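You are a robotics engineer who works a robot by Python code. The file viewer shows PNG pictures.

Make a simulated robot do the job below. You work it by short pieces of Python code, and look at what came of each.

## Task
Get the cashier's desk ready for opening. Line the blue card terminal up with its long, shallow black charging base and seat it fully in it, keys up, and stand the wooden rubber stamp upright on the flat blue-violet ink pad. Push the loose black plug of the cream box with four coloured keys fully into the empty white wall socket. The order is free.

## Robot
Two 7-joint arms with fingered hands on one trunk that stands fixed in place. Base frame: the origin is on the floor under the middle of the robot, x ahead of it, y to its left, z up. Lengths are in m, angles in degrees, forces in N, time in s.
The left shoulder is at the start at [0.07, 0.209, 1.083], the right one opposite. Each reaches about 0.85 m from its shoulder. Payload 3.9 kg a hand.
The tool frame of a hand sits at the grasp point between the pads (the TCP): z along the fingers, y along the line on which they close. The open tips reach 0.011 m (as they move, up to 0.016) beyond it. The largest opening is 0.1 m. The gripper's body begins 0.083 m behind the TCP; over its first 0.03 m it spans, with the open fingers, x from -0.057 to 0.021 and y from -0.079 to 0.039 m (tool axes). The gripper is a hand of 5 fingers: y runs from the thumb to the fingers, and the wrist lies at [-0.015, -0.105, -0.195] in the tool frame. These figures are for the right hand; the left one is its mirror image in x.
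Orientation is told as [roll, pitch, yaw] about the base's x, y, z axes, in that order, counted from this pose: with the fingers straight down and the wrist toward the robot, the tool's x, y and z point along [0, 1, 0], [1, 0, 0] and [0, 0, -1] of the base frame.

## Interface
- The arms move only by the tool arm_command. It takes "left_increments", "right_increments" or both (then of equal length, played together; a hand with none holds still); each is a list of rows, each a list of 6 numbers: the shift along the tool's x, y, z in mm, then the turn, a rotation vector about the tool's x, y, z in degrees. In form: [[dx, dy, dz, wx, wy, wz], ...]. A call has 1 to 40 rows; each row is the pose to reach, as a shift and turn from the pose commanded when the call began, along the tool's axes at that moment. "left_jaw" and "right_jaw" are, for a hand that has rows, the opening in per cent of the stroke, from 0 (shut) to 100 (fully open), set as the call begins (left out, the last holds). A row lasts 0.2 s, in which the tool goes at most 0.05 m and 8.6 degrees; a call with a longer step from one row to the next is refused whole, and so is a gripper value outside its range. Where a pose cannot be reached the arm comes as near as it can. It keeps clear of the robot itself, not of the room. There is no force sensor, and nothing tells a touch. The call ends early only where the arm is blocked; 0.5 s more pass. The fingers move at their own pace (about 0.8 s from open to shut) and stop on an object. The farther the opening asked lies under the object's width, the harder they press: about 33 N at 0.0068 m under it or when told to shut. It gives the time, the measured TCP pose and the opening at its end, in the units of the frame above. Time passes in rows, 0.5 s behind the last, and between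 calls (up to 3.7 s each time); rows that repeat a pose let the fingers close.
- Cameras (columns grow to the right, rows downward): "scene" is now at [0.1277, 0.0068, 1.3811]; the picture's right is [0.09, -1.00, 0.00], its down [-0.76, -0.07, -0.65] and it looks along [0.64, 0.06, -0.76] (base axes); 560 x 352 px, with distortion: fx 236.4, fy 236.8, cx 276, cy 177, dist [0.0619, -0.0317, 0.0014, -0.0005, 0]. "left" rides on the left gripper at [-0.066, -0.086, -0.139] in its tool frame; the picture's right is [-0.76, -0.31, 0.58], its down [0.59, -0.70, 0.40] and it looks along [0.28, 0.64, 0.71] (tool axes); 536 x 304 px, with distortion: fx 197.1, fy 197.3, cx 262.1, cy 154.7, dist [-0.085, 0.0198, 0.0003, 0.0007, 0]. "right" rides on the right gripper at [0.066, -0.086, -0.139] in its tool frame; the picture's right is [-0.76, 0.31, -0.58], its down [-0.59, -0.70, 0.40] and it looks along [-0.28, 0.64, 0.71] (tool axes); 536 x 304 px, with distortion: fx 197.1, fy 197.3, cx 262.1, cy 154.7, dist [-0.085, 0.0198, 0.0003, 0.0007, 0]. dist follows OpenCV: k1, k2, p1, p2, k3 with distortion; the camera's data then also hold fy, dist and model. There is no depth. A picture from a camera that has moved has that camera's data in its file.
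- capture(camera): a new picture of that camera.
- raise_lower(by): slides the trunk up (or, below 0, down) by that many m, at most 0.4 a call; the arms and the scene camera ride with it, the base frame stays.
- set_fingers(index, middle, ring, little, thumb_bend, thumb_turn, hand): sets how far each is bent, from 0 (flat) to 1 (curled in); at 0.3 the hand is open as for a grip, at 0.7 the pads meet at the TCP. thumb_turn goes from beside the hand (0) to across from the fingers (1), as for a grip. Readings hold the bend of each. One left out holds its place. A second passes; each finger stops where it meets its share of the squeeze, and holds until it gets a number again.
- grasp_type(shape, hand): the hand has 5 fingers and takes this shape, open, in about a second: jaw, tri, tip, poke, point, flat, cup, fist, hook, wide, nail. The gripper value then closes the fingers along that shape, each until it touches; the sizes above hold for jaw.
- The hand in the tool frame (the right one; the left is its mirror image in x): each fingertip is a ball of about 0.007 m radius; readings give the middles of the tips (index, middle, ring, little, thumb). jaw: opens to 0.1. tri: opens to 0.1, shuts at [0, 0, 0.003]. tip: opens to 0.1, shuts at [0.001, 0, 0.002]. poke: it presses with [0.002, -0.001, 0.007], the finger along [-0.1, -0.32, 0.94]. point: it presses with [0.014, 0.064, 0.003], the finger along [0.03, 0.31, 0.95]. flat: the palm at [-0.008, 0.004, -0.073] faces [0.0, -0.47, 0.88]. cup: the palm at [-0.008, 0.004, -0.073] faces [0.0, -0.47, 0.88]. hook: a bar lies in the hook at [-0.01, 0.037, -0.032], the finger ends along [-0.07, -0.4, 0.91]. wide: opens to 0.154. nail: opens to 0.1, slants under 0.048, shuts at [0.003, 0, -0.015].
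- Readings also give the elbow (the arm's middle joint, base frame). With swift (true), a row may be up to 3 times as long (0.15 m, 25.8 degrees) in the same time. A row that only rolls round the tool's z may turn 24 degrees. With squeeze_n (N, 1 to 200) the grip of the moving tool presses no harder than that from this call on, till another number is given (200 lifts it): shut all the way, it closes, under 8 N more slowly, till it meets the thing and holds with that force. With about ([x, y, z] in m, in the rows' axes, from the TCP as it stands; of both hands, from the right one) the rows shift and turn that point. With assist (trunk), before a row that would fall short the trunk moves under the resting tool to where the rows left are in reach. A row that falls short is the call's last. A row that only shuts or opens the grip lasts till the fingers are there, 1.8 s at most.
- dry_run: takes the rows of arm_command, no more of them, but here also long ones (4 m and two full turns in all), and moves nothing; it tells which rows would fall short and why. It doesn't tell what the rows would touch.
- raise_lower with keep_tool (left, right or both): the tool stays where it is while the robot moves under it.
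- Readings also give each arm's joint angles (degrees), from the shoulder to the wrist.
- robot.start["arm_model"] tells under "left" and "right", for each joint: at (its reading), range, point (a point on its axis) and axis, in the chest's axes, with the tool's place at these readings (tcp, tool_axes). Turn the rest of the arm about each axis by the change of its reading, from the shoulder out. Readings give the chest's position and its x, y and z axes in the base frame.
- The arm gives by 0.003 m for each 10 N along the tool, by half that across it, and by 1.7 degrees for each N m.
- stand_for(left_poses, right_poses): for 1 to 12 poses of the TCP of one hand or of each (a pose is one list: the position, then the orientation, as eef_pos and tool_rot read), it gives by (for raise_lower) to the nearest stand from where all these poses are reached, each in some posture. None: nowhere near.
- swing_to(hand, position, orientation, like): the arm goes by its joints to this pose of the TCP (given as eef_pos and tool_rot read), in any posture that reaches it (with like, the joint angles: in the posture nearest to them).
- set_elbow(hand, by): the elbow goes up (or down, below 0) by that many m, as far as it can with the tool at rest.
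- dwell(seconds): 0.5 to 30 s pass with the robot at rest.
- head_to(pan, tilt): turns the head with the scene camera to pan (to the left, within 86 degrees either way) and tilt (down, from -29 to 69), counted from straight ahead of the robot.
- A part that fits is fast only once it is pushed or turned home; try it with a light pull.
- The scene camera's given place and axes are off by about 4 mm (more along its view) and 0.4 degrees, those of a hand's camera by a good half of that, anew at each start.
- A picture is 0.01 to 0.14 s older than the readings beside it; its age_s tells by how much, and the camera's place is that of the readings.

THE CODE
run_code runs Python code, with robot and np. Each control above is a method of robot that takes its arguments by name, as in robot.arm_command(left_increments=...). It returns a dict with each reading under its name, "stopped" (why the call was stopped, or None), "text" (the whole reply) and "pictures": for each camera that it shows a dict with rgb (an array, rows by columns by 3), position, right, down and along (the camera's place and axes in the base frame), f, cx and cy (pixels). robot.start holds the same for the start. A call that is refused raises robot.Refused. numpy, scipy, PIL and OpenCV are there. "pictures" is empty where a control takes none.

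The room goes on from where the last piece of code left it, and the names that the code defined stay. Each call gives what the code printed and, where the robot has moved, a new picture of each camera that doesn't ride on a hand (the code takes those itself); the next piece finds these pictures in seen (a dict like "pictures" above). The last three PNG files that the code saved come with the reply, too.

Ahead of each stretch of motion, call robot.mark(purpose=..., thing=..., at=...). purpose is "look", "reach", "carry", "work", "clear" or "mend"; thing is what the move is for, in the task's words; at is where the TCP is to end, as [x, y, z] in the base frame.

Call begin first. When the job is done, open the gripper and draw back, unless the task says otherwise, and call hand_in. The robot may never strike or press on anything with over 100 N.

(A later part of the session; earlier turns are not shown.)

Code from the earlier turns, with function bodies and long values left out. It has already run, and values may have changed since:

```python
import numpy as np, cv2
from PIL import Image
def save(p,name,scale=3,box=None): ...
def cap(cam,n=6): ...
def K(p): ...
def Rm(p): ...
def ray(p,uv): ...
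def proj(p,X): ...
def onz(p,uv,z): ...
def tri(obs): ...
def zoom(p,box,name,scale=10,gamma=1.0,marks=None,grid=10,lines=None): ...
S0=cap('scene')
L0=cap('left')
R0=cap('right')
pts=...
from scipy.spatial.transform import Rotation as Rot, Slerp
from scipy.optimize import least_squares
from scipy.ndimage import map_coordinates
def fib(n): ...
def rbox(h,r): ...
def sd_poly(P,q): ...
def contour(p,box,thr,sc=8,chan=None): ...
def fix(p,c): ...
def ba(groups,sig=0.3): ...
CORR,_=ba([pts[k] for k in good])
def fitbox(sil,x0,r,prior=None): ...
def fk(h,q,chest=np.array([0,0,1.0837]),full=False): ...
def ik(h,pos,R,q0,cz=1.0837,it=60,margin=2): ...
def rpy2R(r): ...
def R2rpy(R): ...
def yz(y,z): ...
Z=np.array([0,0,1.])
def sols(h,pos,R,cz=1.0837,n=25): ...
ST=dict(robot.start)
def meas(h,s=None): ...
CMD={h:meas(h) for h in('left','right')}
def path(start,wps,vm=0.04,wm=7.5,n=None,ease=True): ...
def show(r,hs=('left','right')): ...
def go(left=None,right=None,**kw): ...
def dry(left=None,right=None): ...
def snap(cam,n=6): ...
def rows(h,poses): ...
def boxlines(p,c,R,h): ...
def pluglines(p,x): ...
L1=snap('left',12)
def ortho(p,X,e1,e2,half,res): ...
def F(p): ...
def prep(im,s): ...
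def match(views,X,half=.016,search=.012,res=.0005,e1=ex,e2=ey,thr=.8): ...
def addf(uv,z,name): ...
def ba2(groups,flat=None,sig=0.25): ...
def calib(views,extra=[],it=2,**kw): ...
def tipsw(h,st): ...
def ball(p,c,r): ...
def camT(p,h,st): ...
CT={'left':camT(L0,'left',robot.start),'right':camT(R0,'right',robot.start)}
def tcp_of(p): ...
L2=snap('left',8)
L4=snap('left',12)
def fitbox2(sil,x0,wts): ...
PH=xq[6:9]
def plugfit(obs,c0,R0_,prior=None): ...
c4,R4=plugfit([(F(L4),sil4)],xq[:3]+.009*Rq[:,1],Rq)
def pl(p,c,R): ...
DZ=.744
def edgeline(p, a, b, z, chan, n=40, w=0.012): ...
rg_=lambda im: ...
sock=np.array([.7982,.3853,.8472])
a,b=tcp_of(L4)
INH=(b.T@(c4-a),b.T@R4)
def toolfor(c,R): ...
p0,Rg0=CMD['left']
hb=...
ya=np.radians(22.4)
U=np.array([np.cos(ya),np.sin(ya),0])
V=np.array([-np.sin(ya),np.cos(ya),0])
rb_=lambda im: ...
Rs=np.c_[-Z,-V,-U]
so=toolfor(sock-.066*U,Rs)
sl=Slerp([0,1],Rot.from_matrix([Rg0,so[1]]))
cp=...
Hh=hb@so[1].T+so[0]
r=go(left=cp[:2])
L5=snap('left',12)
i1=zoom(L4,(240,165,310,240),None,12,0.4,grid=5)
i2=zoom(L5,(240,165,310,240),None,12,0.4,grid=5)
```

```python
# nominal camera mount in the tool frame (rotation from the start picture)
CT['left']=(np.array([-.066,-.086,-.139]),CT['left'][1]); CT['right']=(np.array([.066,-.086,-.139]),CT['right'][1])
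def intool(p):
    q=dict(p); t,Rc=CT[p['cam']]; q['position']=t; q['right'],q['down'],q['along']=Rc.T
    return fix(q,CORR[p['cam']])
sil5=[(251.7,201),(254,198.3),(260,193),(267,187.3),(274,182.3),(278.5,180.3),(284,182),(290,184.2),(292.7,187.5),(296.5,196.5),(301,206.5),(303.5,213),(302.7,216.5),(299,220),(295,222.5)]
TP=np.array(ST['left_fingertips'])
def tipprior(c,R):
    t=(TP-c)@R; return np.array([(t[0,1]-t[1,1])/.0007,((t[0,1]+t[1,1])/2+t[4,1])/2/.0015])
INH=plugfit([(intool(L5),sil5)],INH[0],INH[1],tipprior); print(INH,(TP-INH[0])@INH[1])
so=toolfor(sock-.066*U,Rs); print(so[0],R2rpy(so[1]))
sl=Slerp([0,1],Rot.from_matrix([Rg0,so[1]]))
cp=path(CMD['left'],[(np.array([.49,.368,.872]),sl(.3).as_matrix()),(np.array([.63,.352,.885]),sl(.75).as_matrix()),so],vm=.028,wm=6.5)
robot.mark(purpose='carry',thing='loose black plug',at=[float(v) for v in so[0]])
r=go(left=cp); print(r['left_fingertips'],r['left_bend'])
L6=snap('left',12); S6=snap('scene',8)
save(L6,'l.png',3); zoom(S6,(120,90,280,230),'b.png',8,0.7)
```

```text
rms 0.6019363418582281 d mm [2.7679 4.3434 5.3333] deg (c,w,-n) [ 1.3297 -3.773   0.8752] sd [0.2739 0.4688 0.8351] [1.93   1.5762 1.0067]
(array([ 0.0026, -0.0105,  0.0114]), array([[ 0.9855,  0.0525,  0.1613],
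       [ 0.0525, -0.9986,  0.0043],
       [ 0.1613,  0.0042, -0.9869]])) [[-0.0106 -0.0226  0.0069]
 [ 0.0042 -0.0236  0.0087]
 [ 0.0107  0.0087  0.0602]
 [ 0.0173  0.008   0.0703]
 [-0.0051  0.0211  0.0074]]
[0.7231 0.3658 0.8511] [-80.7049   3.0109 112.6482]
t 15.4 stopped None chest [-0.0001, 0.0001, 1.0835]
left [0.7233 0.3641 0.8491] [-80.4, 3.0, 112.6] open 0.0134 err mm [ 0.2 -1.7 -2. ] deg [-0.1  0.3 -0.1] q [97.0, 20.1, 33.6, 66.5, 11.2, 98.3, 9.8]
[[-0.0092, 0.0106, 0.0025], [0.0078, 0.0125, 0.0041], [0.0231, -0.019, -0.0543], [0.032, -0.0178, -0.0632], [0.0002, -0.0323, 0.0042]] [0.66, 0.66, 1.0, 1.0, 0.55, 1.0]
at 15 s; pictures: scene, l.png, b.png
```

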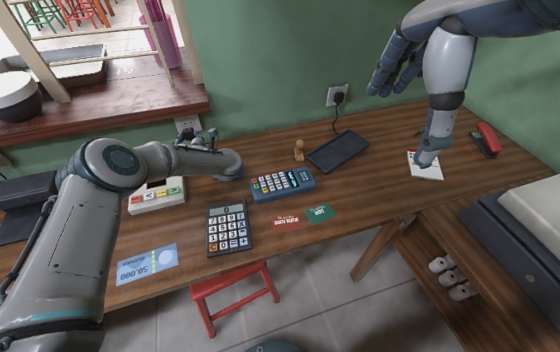

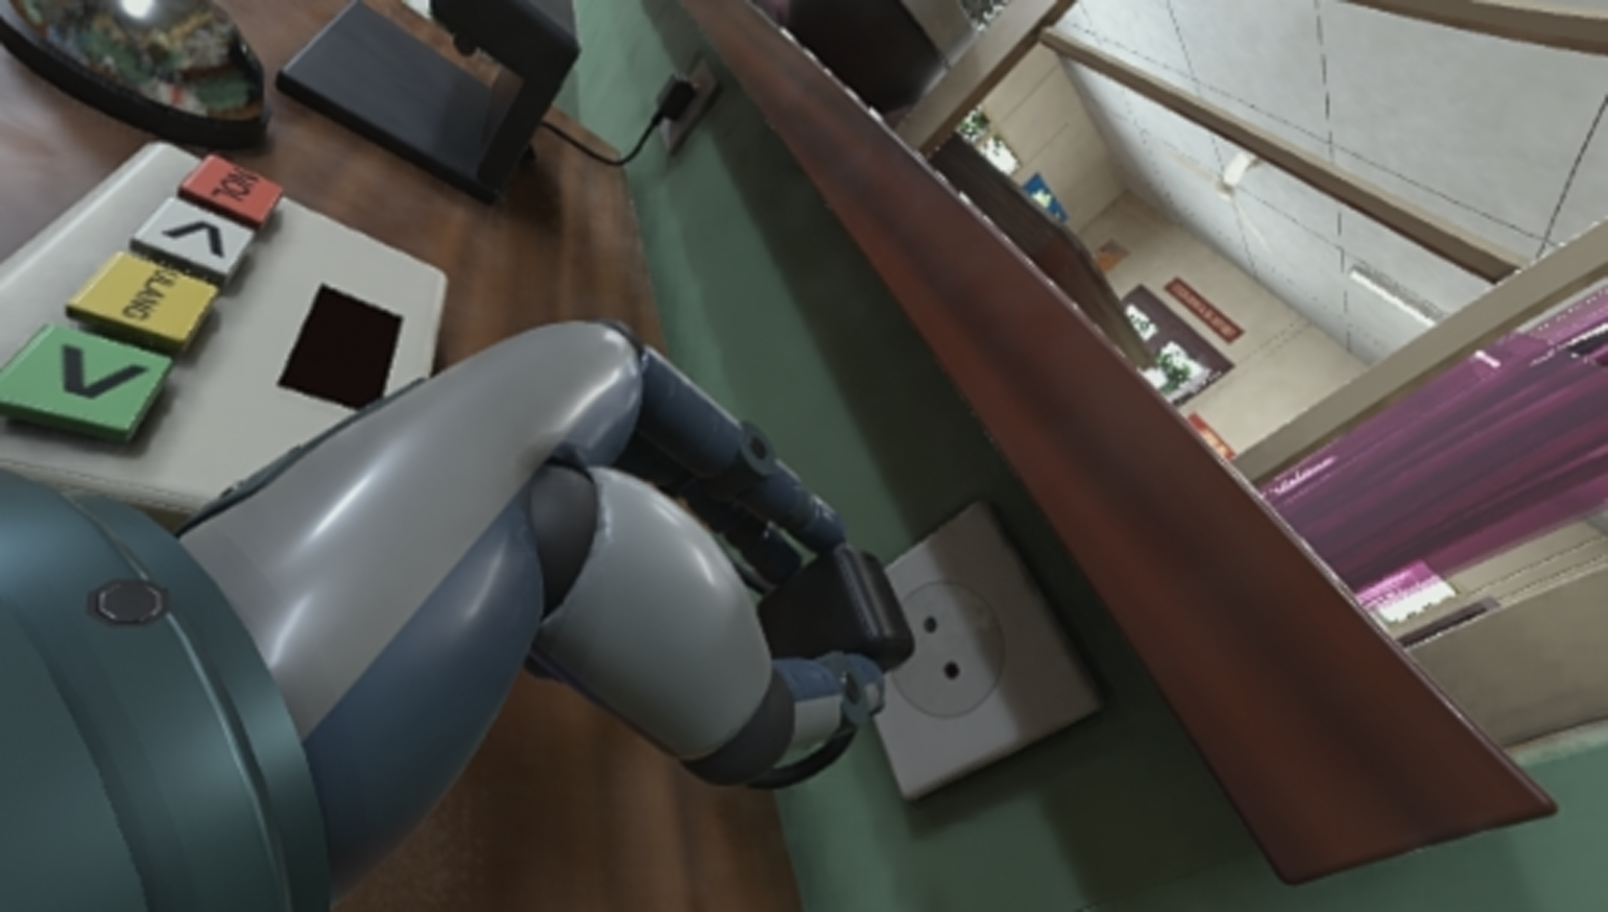

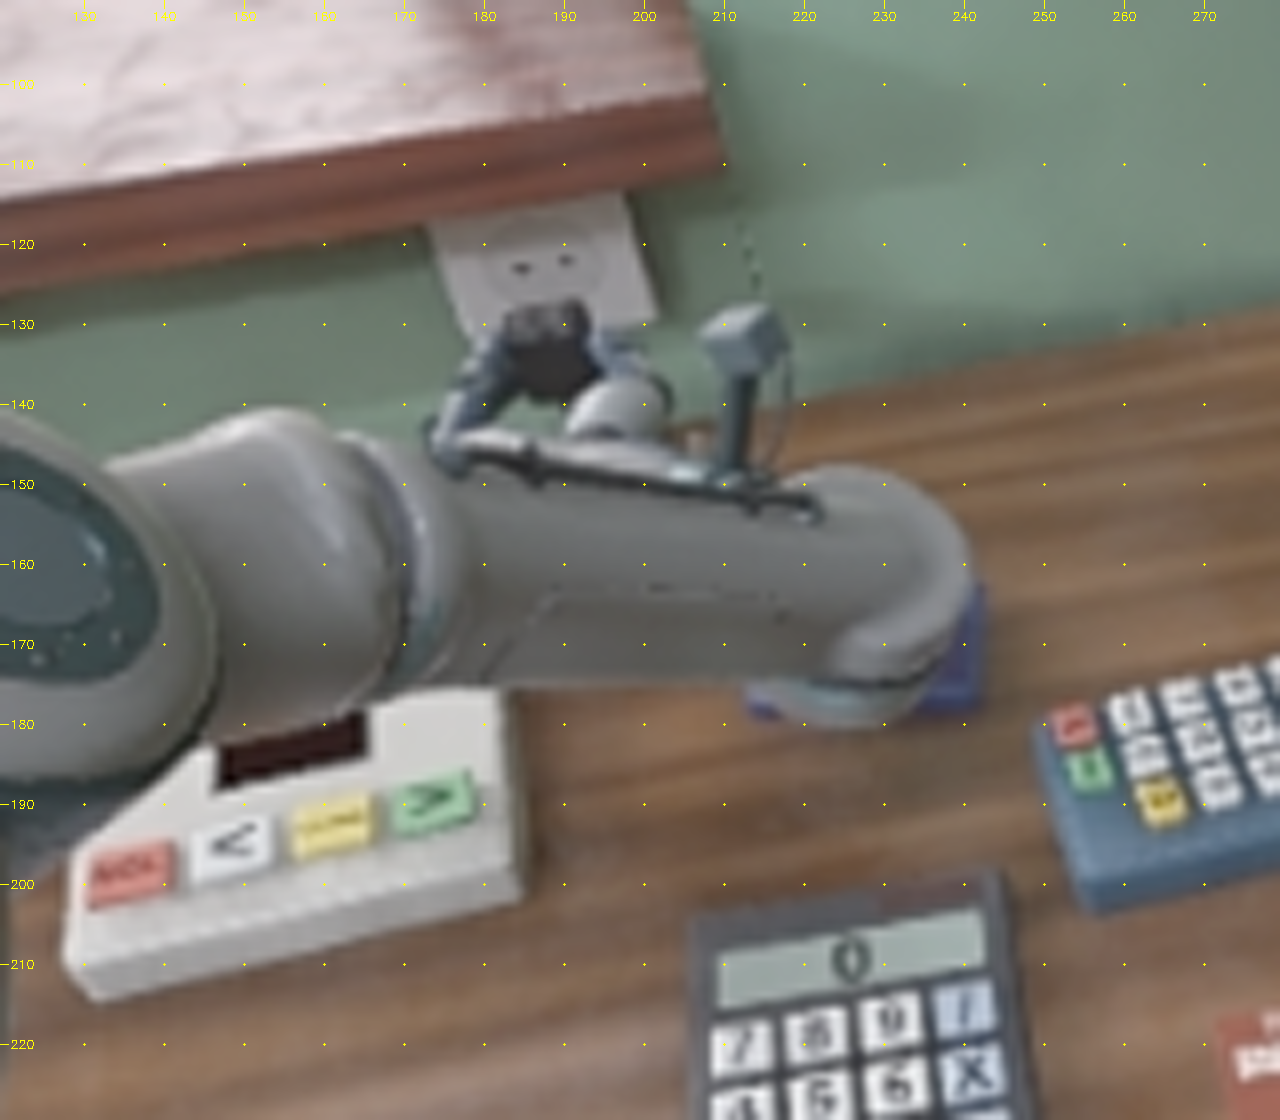

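```python
R6=snap('right',12); S6=snap('scene',16)
zoom(L6,(245,160,375,275),'a.png',11,0.45)
a=zoom(S6,(168,108,208,148),None,20,0.55,grid=5); b=zoom(R6,(125,15,180,55),None,20,0.55,grid=5)
Image.fromarray(np.hstack([a,b])).save('b.png')
```

```text
at 15 s; pictures: a.png, b.png
```

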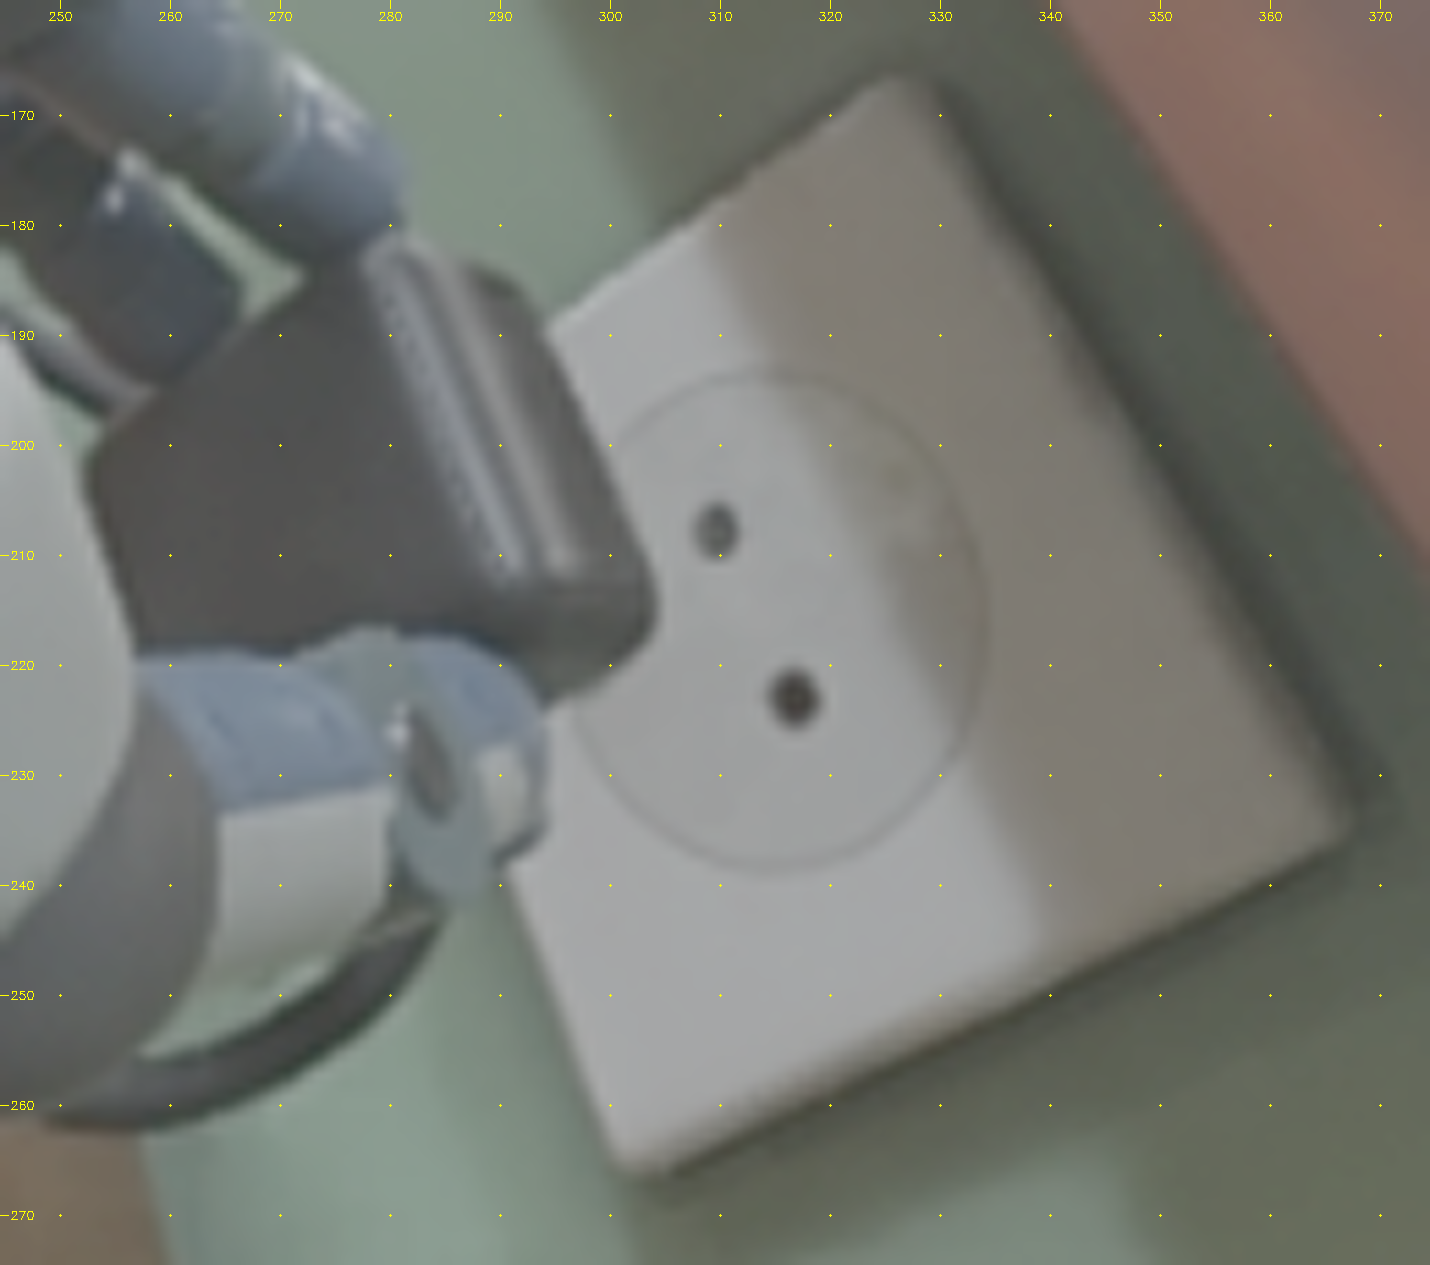

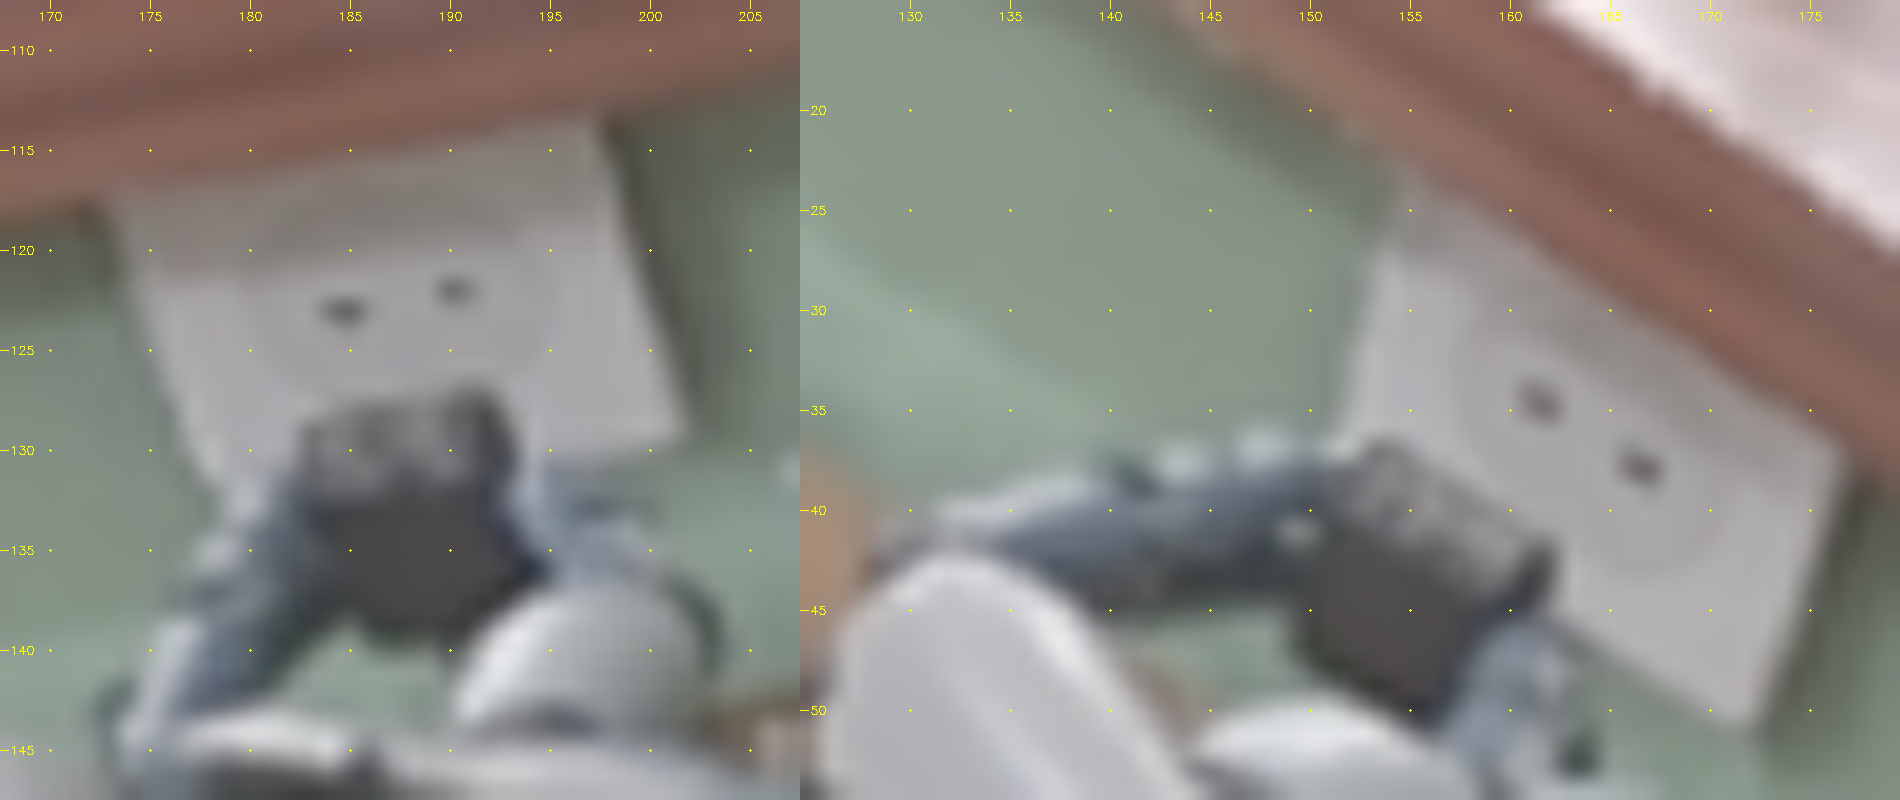

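```python
hL=pts['holeL']+[(L6,(309.7,207.7)),(S6,(184.65,123.05)),(R6,(161.45,34.6))]
hR=pts['holeR']+[(L6,(316.7,223.0)),(S6,(190.2,122.0)),(R6,(166.55,37.9))]
EX=[hL,hR,pts['knob'],pts['sockBL']]
PE=calib([S0,L0,R0,L1,L2,L6,S6,R6],EX,it=2); print(PE, np.linalg.norm(PE[0]-PE[1]))
sock=(PE[0]+PE[1])/2; print('sock',sock,sock@U,sock@V)
circ=[(300,200.3),(306,195),(313,193.2),(322,195.3),(329,202),(333.5,211),(334.5,218),(332.5,227),(327,234.5),(320,238.2),(314,238.9),(307,236.8),(301,231.5),(297.3,225)]
def onu(p,uv,u):
    o,d=ray(p,uv); return o+d*(u-o@U)/(d@U)
UVZ=np.c_[U,V,Z]
C=np.array([onu(F(L6),uv,sock@U) for uv in circ])-sock; C=C@UVZ; print(np.hypot(C[:,1],C[:,2])*1000)
print([np.round((onu(F(L6),uv,sock@U)-sock)@UVZ*1000,1) for uv in[(309.7,207.7),(316.7,223),(326,165.8),(300.5,266),(366,234.5),(295,189),(291,239)]])
sil6=[(252.3,201.5),(254,198.7),(262,192.3),(267,188.2),(273,184),(280,180.7),(285,182.3),(290.5,184.7),(293.3,188.3),(297,196.5),(301.5,206.8),(304.2,213.3),(303.6,217.3),(300,220.8),(296,223)]
silS6=[(182.3,129),(184,127.9),(188,127.3),(191.5,126.6),(192.7,127.6),(193.4,130.3),(186,139.6),(188.5,140)]
silR6=[(151.7,37.3),(153.5,36.3),(157.5,38.6),(161.5,41.3),(162.4,42.5),(162,44.5),(149,46.5),(149.7,48),(153,50),(156,51.3)]
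TP=np.array(ST['left_fingertips'])
INH6=plugfit([(intool(L6),sil6)],INH[0],INH[1],tipprior); print(INH6,(TP-INH6[0])@INH6[1])
def tcpF(p):
    q=fix(p,p['d']) if 'd' in p else dict(p); return tcp_of(q)
a,b=tcpF(L6); print('tcp',a,a-CMD['left'][0])
c6,R6p=a+b@INH6[0],b@INH6[1]
def rep(c,R): print('plug centre',np.round((c-sock)@UVZ*1000,1),'pin tips',np.round((c-R[:,2]*(PH[2]+.019)-sock)@UVZ*1000,1),'rot about UVZ',np.round(Rot.from_matrix(R@Rs.T).as_rotvec(degrees=True)@UVZ,1))
rep(c6,R6p)
c7,R7=plugfit([(F(L6),sil6),(F(S6),silS6),(F(R6),silR6)],c6,R6p); rep(c7,R7)
```

```text
scene [0.3555 1.5988 4.2015] [0.2477 0.0477 0.0867]
left [0.1268 0.6211 4.4465] [ 0.1516  0.062  -0.2306]
right [ 0.7936  2.8481 -2.5168] [0.2614 0.122  0.0222]
scene 55 med px 0.05 [ 0.  0. -0.] [-0. -0.  0.]
left 31 med px 0.06 [-0.   0.1  0.1] [0.05 0.03 0.04]
right 47 med px 0.05 [0.  0.1 0. ] [0.04 0.02 0.01]
scene 44 med px 0.06 [-0.  0.  0.] [0. 0. 0.]
right 38 med px 0.05 [ 0.   0.1 -0. ] [ 0.04  0.02 -0.  ]
left 12 med px 0.08 [-0.7  0.2  0.1] [-0.02  0.1  -0.06]
left 8 med px 0.07 [ 0.7  0.  -0.2] [ 0.05 -0.12 -0.03]
left 5 med px 0.06 [ 0.  -0.3  0.1] [-0.04  0.01 -0.02]
desk z 0.7417554105565175
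scene [0.298  1.6455 4.2325] [0.244  0.0457 0.0868]
left [0.1205 0.6201 4.4609] [ 0.152   0.0628 -0.2319]
right [ 0.8045  2.8955 -2.403 ] [0.2594 0.1289 0.0165]
scene 55 med px 0.05 [ 0.  0. -0.] [-0. -0.  0.]
left 31 med px 0.06 [-0.   0.1  0.1] [0.06 0.03 0.04]
right 48 med px 0.06 [0.  0.1 0. ] [0.04 0.02 0.01]
scene 44 med px 0.06 [-0.  0.  0.] [0. 0. 0.]
right 38 med px 0.05 [ 0.   0.1 -0.1] [ 0.04  0.02 -0.  ]
left 12 med px 0.08 [-0.7  0.2  0.1] [-0.02  0.1  -0.06]
left 8 med px 0.07 [ 0.7  0.1 -0.2] [ 0.05 -0.12 -0.03]
left 5 med px 0.06 [ 0.  -0.3  0.1] [-0.04  0.01 -0.02]
desk z 0.7417824773382606
[[ 0.7973  0.3955  0.8429]
 [ 0.8037  0.3773  0.8434]
 [ 0.7719 -0.0217  0.8033]
 [ 0.7904  0.4299  0.7972]] 0.019296039238302653
sock [0.8005 0.3864 0.8432] 0.8873582124343179 0.052222864612464615
[24.8371 25.016  24.6832 24.4119 23.9893 24.7461 25.3594 25.589  25.4952 25.1722 25.064  24.7777 24.228  23.9777]
[array([-0. ,  9.4, -0. ]), array([-0. , -9.5,  0. ]), array([-0. , 40.4, 41.3]), array([ -0. , -40.9, -39.4]), array([ -0. , -41.3,  40.8]), array([ 0. , 39.9, -7.7]), array([ -0. , -10.5, -39.1])]
rms 0.5483699345916194 d mm [-0.2842 -0.4755  0.7196] deg (c,w,-n) [ 0.5155 -0.706  -0.1479] sd [0.2904 0.497  0.8978] [1.8125 1.4412 0.9221]
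(array([ 0.0023, -0.011 ,  0.0121]), array([[ 0.9873,  0.0565,  0.1486],
       [ 0.0552, -0.9984,  0.0126],
       [ 0.1491, -0.0043, -0.9888]])) [[-0.0116 -0.0221  0.0081]
 [ 0.0055 -0.0231  0.009 ]
 [ 0.0102  0.0095  0.0687]
 [ 0.0177  0.0088  0.0788]
 [-0.0045  0.0212  0.0073]]
tcp [0.7233 0.3645 0.8505] [ 0.0003 -0.0014 -0.0005]
plug centre [-68.1  -2.    3.7] pin tips [-38.   -2.2   3.3] rot about UVZ [-0.1  0.9 -0.4]
rms 0.6143305836037386 d mm [ 0.5873  0.7386 -0.4186] deg (c,w,-n) [-0.5494 -1.0923  0.3161] sd [0.4345 0.5426 0.3454] [1.8837 1.5979 0.9585]
plug centre [-67.2  -1.5   3.3] pin tips [-37.2  -1.5   2.3] rot about UVZ [-0.4  2.   0.2]
at 15 s; pictures: none, as the robot has not moved
```

```python
ce=(c6+c7)/2; Re=Slerp([0,1],Rot.from_matrix([R6p,R7]))(.5).as_matrix(); rep(ce,Re)
def moved(cur,c_from,R_from,c_to,R_to):
    D=R_to@R_from.T; return c_to+D@(cur[0]-c_from),D@cur[1]
t1=moved(CMD['left'],ce,Re,sock-.037*U,Rs); print(t1[0]-CMD['left'][0])
robot.mark(purpose='work',thing='loose black plug into the wall socket',at=[float(v) for v in t1[0]+.027*U])
r=go(left=path(CMD['left'],[t1],vm=.012)); print(r['left_fingertips'])
L7=snap('left',12); S7=snap('scene',12); R7p=snap('right',12)
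zoom(L7,(245,150,375,285),'a.png',10,0.45)
a=zoom(S7,(168,108,208,148),None,20,0.55,grid=5); b=zoom(R7p,(130,15,185,55),None,20,0.55,grid=5)
Image.fromarray(np.hstack([a,b])).save('b.png')
```

```text
plug centre [-67.6  -1.8   3.5] pin tips [-37.6  -1.8   2.8] rot about UVZ [-0.3  1.4 -0.1]
[ 0.0276  0.0132 -0.0038]
t 16.9 stopped None chest [-0.0001, 0.0, 1.0835]
left [0.7489 0.3777 0.8479] [-82.1, 2.5, 112.5] open 0.0137 err mm [-1.7 -1.4  0.6] deg [ 0.2  0.1 -0.2] q [91.6, 18.0, 35.3, 54.9, 12.0, 92.9, 9.4]
[[-0.0092, 0.0106, 0.0025], [0.0078, 0.0125, 0.0041], [0.0231, -0.019, -0.0543], [0.032, -0.0178, -0.0632], [0.0002, -0.0323, 0.0042]]
at 17 s; pictures: scene, a.png, b.png
```

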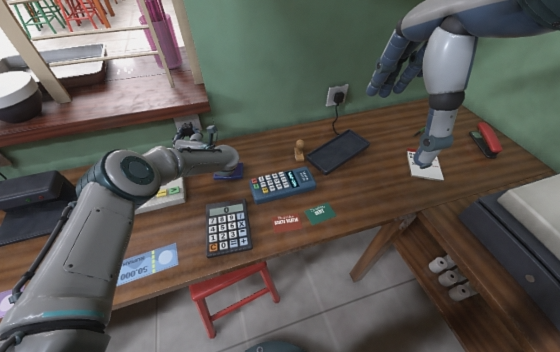

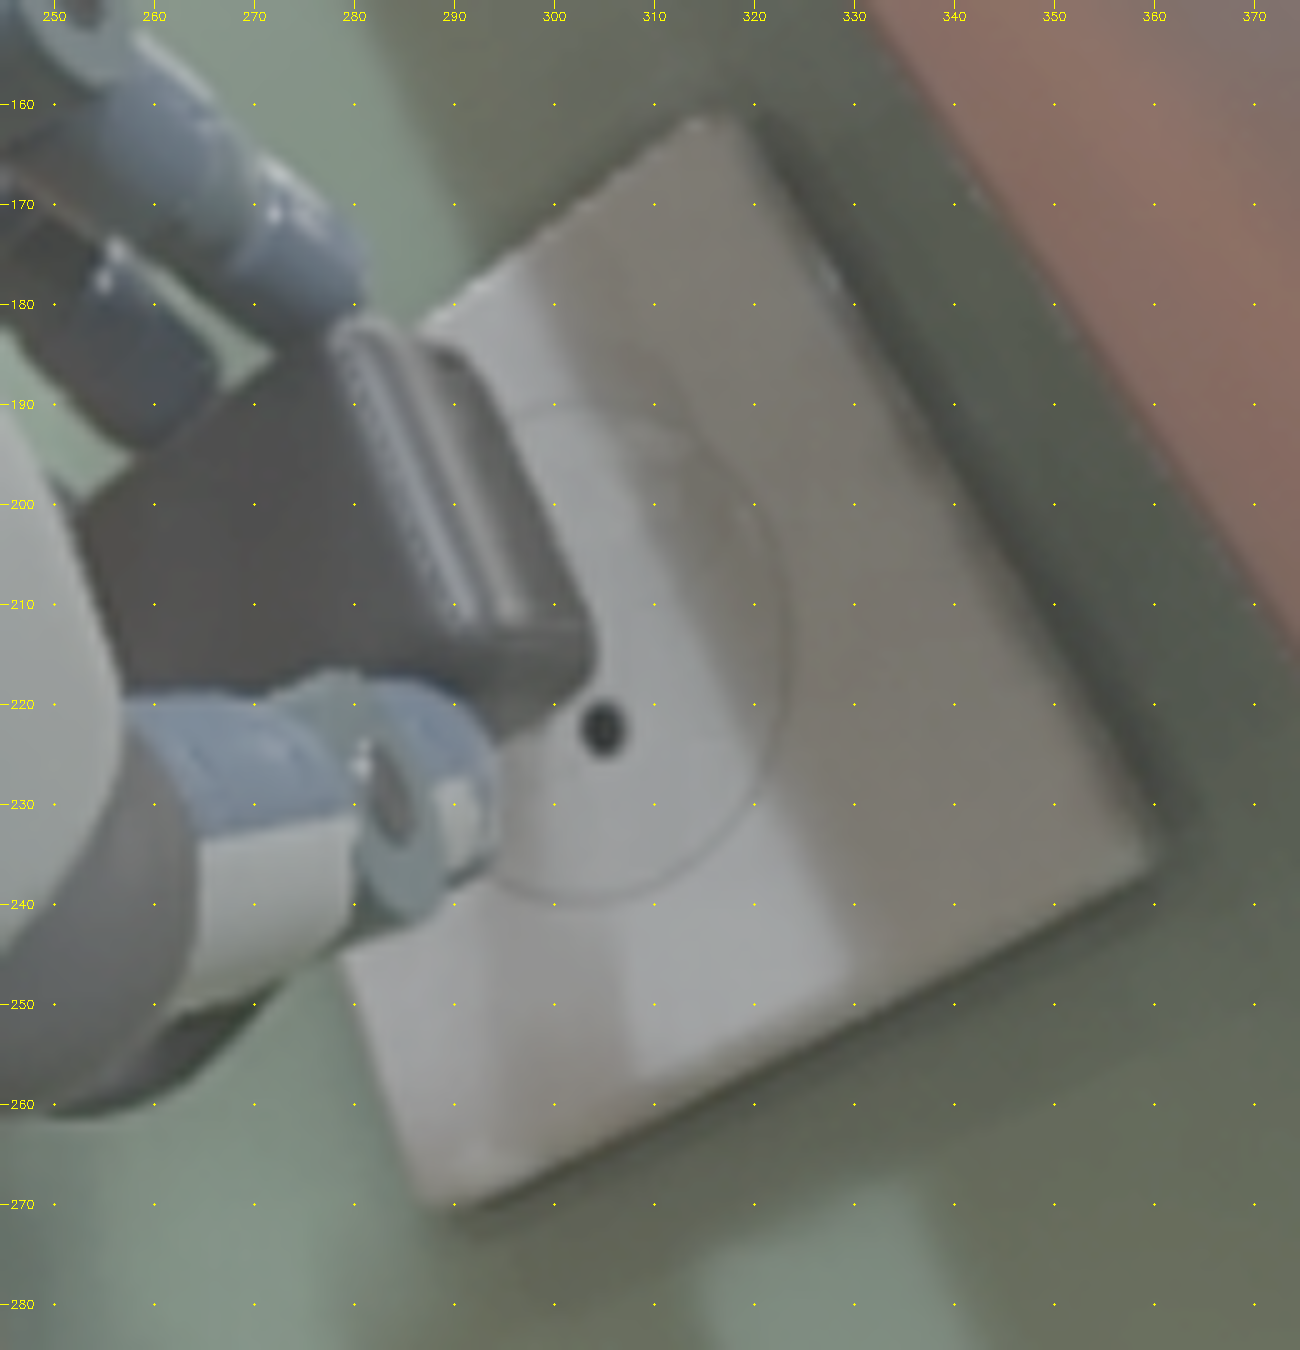

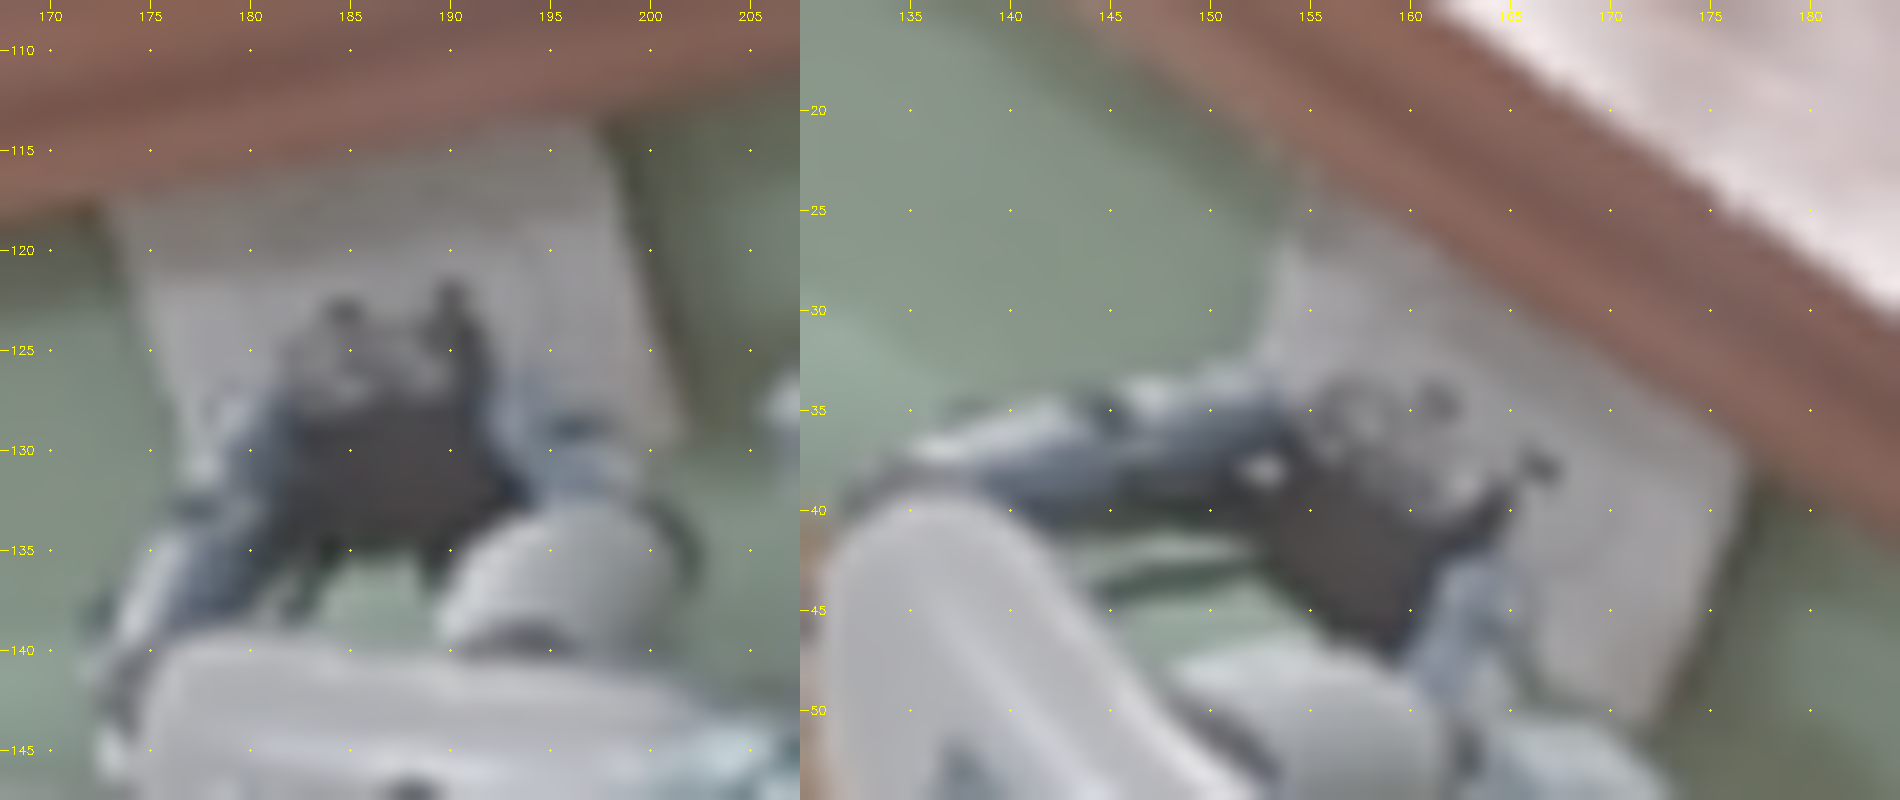

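```python
def regsock(p,pairs,circ):
    def res(d):
        q=fix(fix(p,CORR['left']),d); r=[d[:3]/.0015,d[3:]/np.radians(.12)]
        for X_,uv,s in pairs: r.append((proj(q,X_)[0]-uv)/s)
        Cc=(np.array([onu(q,uv,sock@U) for uv in circ])-sock-CC)@UVZ
        r.append((np.hypot(Cc[:,1],Cc[:,2])-CR)/.0004)
        return np.concatenate(r)
    s=least_squares(res,np.zeros(6),x_scale=1e-3); p['d']=s.x; print('reg',s.x[:3]*1000,np.degrees(s.x[3:]),np.sqrt(np.mean(s.fun**2)))
s=least_squares(lambda x:np.hypot(C[:,1]-x[0],C[:,2]-x[1])-x[2],[0,0,.025]); CC=s.x[0]*V+s.x[1]*Z; CR=s.x[2]; print(s.x)
PTS6={k:onu(F(L6),uv,sock@U) for k,uv in dict(hR=(316.7,223),TL=(326,165.8),BR=(300.5,266),TR=(366,234.5)).items()}
circ7=[(297,190.8),(302,190),(308,191.3),(314,195),(319,201),(322.5,208.5),(323.6,215),(322.3,223.5),(318.5,231),(313,236.7),(307,239.5),(301,240),(295,238.3)]
regsock(L7,[(PTS6['hR'],(304.9,222.5),.15),(PTS6['TL'],(315.7,160.6),.6),(PTS6['BR'],(287.2,270),.6),(PTS6['TR'],(359,235.6),.6)],circ7)
a,b=tcpF(L7); print('tcp',a,a-CMD['left'][0])
c7,R7=a+b@INH6[0],b@INH6[1]; rep(c7,R7)
silS7=[(181.3,125),(183,123.8),(190,122.6),(191.5,123.5),(192.2,126),(184.5,135),(187.5,135.1)]
silR7=[(155,34),(157,33.2),(161,36),(165,38.7),(165.2,40),(164.5,41.8),(152.3,43),(155,45.6),(159,47.6)]
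c7b,R7b=plugfit([(F(L7),sil6),(F(S7),silS7),(F(R7p),silR7)],c7,R7); rep(c7b,R7b)
i1=zoom(L7,(270,175,330,245),None,14,0.45,grid=5); i2=zoom(L7,(270,175,330,245),None,14,0.45,grid=5,lines=pl(F(L7),c7,R7),marks=proj(F(L7),[sock-.0095*V-k*.005*U for k in range(4)]))
Image.fromarray(np.hstack([i1,i2])).save('a.png')
```

```text
[-0.0003  0.0002  0.0247]
reg [-0.223  -0.9355 -2.0948] [ 0.0092 -0.0125 -0.0537] 1.0099992065925543
tcp [0.7469 0.376  0.8483] [-0.0037 -0.003   0.001 ]
plug centre [-41.8  -0.3   1.7] pin tips [-11.7  -0.5   2.1] rot about UVZ [ 0.3 -0.8 -0.5]
rms 0.7769116096246665 d mm [ 1.1039  1.3962 -0.6869] deg (c,w,-n) [-1.2767 -0.7759 -0.2366] sd [0.4331 0.5342 0.3188] [1.8311 1.6499 0.9617]
plug centre [-40.3   0.6   1. ] pin tips [-10.2   1.    1.1] rot about UVZ [ 0.6 -0.1  0.7]
at 17 s; pictures: a.png
```

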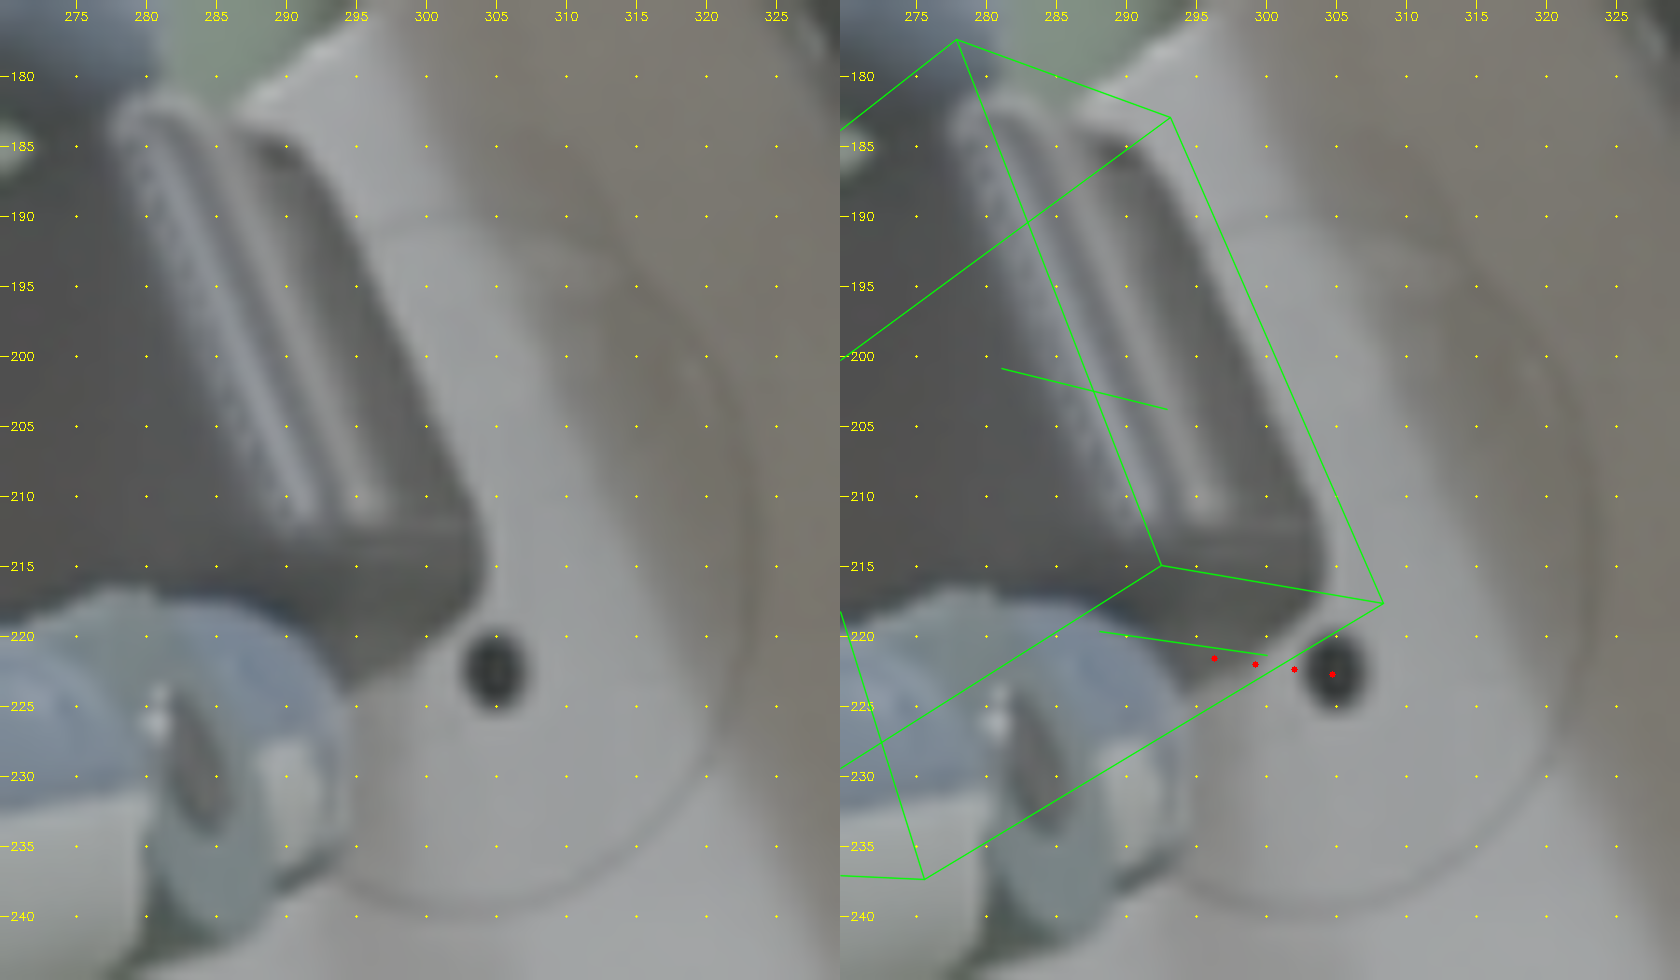

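```python
p0,Rc=CMD['left']
ps=[(p0+.003*U-.0015*Z,Rc),(p0+.007*U-.0016*Z,Rc),(p0+.011*U-.0016*Z,Rc),(p0+.0145*U-.0016*Z,Rc),(p0+.017*U-.0016*Z,Rc)]
r=go(left=ps); print(r['left_fingertips'])
L8=snap('left',12); S8=snap('scene',12)
zoom(L8,(245,150,375,285),'a.png',10,0.45)
```

```text
t 18.1 stopped None chest [-0.002, 0.0001, 1.0832]
left [0.7648 0.3843 0.8467] [-82.2, 2.7, 112.3] open 0.0137 err mm [-1.5 -1.3  1. ] deg [ 0.  -0.  -0.4] q [88.0, 16.3, 37.1, 46.9, 13.4, 88.4, 8.3]
[[-0.0092, 0.0106, 0.0025], [0.0078, 0.0125, 0.0041], [0.0231, -0.019, -0.0543], [0.032, -0.0178, -0.0632], [0.0002, -0.0323, 0.0042]]
at 18 s; pictures: scene, a.png
```

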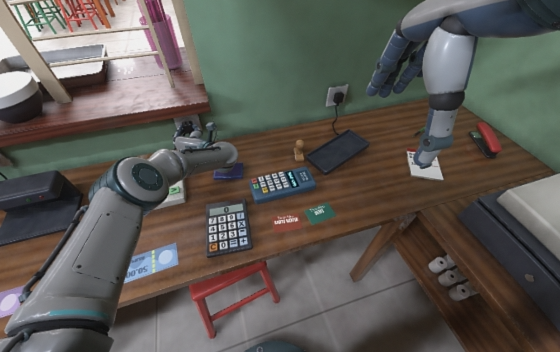

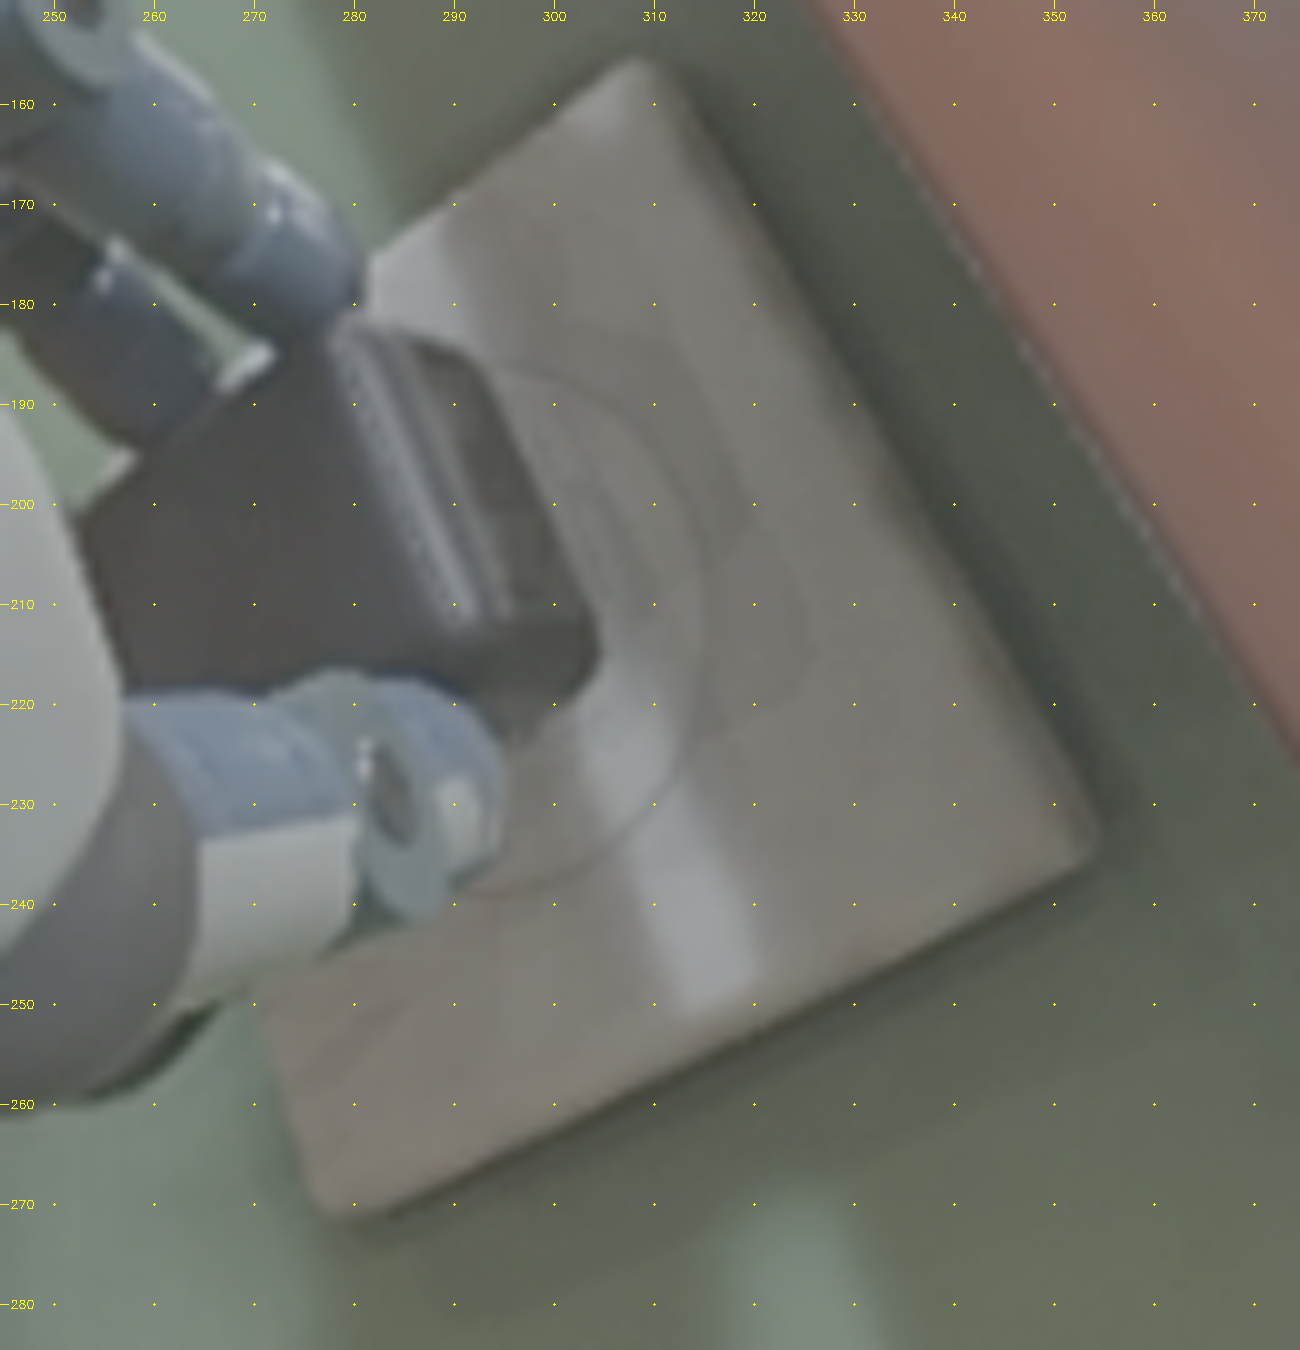

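```python
circ8=[(297,186.6),(303,190),(309,196),(313.3,204),(314.8,212),(314,221),(311,229),(305,235),(298,238.3),(293,239)]
regsock(L8,[(PTS6['TL'],(308,155),.6),(PTS6['BR'],(277,271),.6),(PTS6['TR'],(353.5,235),.6)],circ8)
a,b=tcpF(L8); print('tcp',a,a-CMD['left'][0])
c8,R8=a+b@INH6[0],b@INH6[1]; rep(c8,R8)
```

```text
reg [-0.0711 -0.28   -1.228 ] [ 0.0358 -0.0224 -0.0316] 1.4166468764105713
tcp [0.7629 0.3829 0.8478] [-0.0034 -0.0026  0.0021]
plug centre [-24.4  -0.1   1.3] pin tips [ 5.7 -0.5  1.7] rot about UVZ [ 0.3 -0.9 -0.7]
at 18 s; pictures: none, as the robot has not moved
```

```python
p0,Rc=CMD['left']
ps=[(p0+d*U-.0004*Z,Rc) for d in(.004,.008,.012,.015,.0175,.019)]
r=go(left=ps); print(r['left_fingertips'])
L9=snap('left',12); S9=snap('scene',12)
zoom(L9,(235,140,365,285),'a.png',10,0.45)
```

```text
t 19.6 stopped None chest [-0.0043, -0.0015, 1.0833]
left [0.7758 0.3886 0.8449] [-82.3, 2.8, 112.4] open 0.014 err mm [-8.1 -4.2 -0.4] deg [-0.  -0.2 -0.3] q [83.9, 14.0, 39.1, 37.4, 15.2, 83.6, 6.8]
[[-0.0092, 0.0106, 0.0025], [0.0078, 0.0125, 0.0041], [0.0231, -0.019, -0.0543], [0.032, -0.0178, -0.0632], [0.0002, -0.0323, 0.0042]]
at 20 s; pictures: scene, a.png
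```

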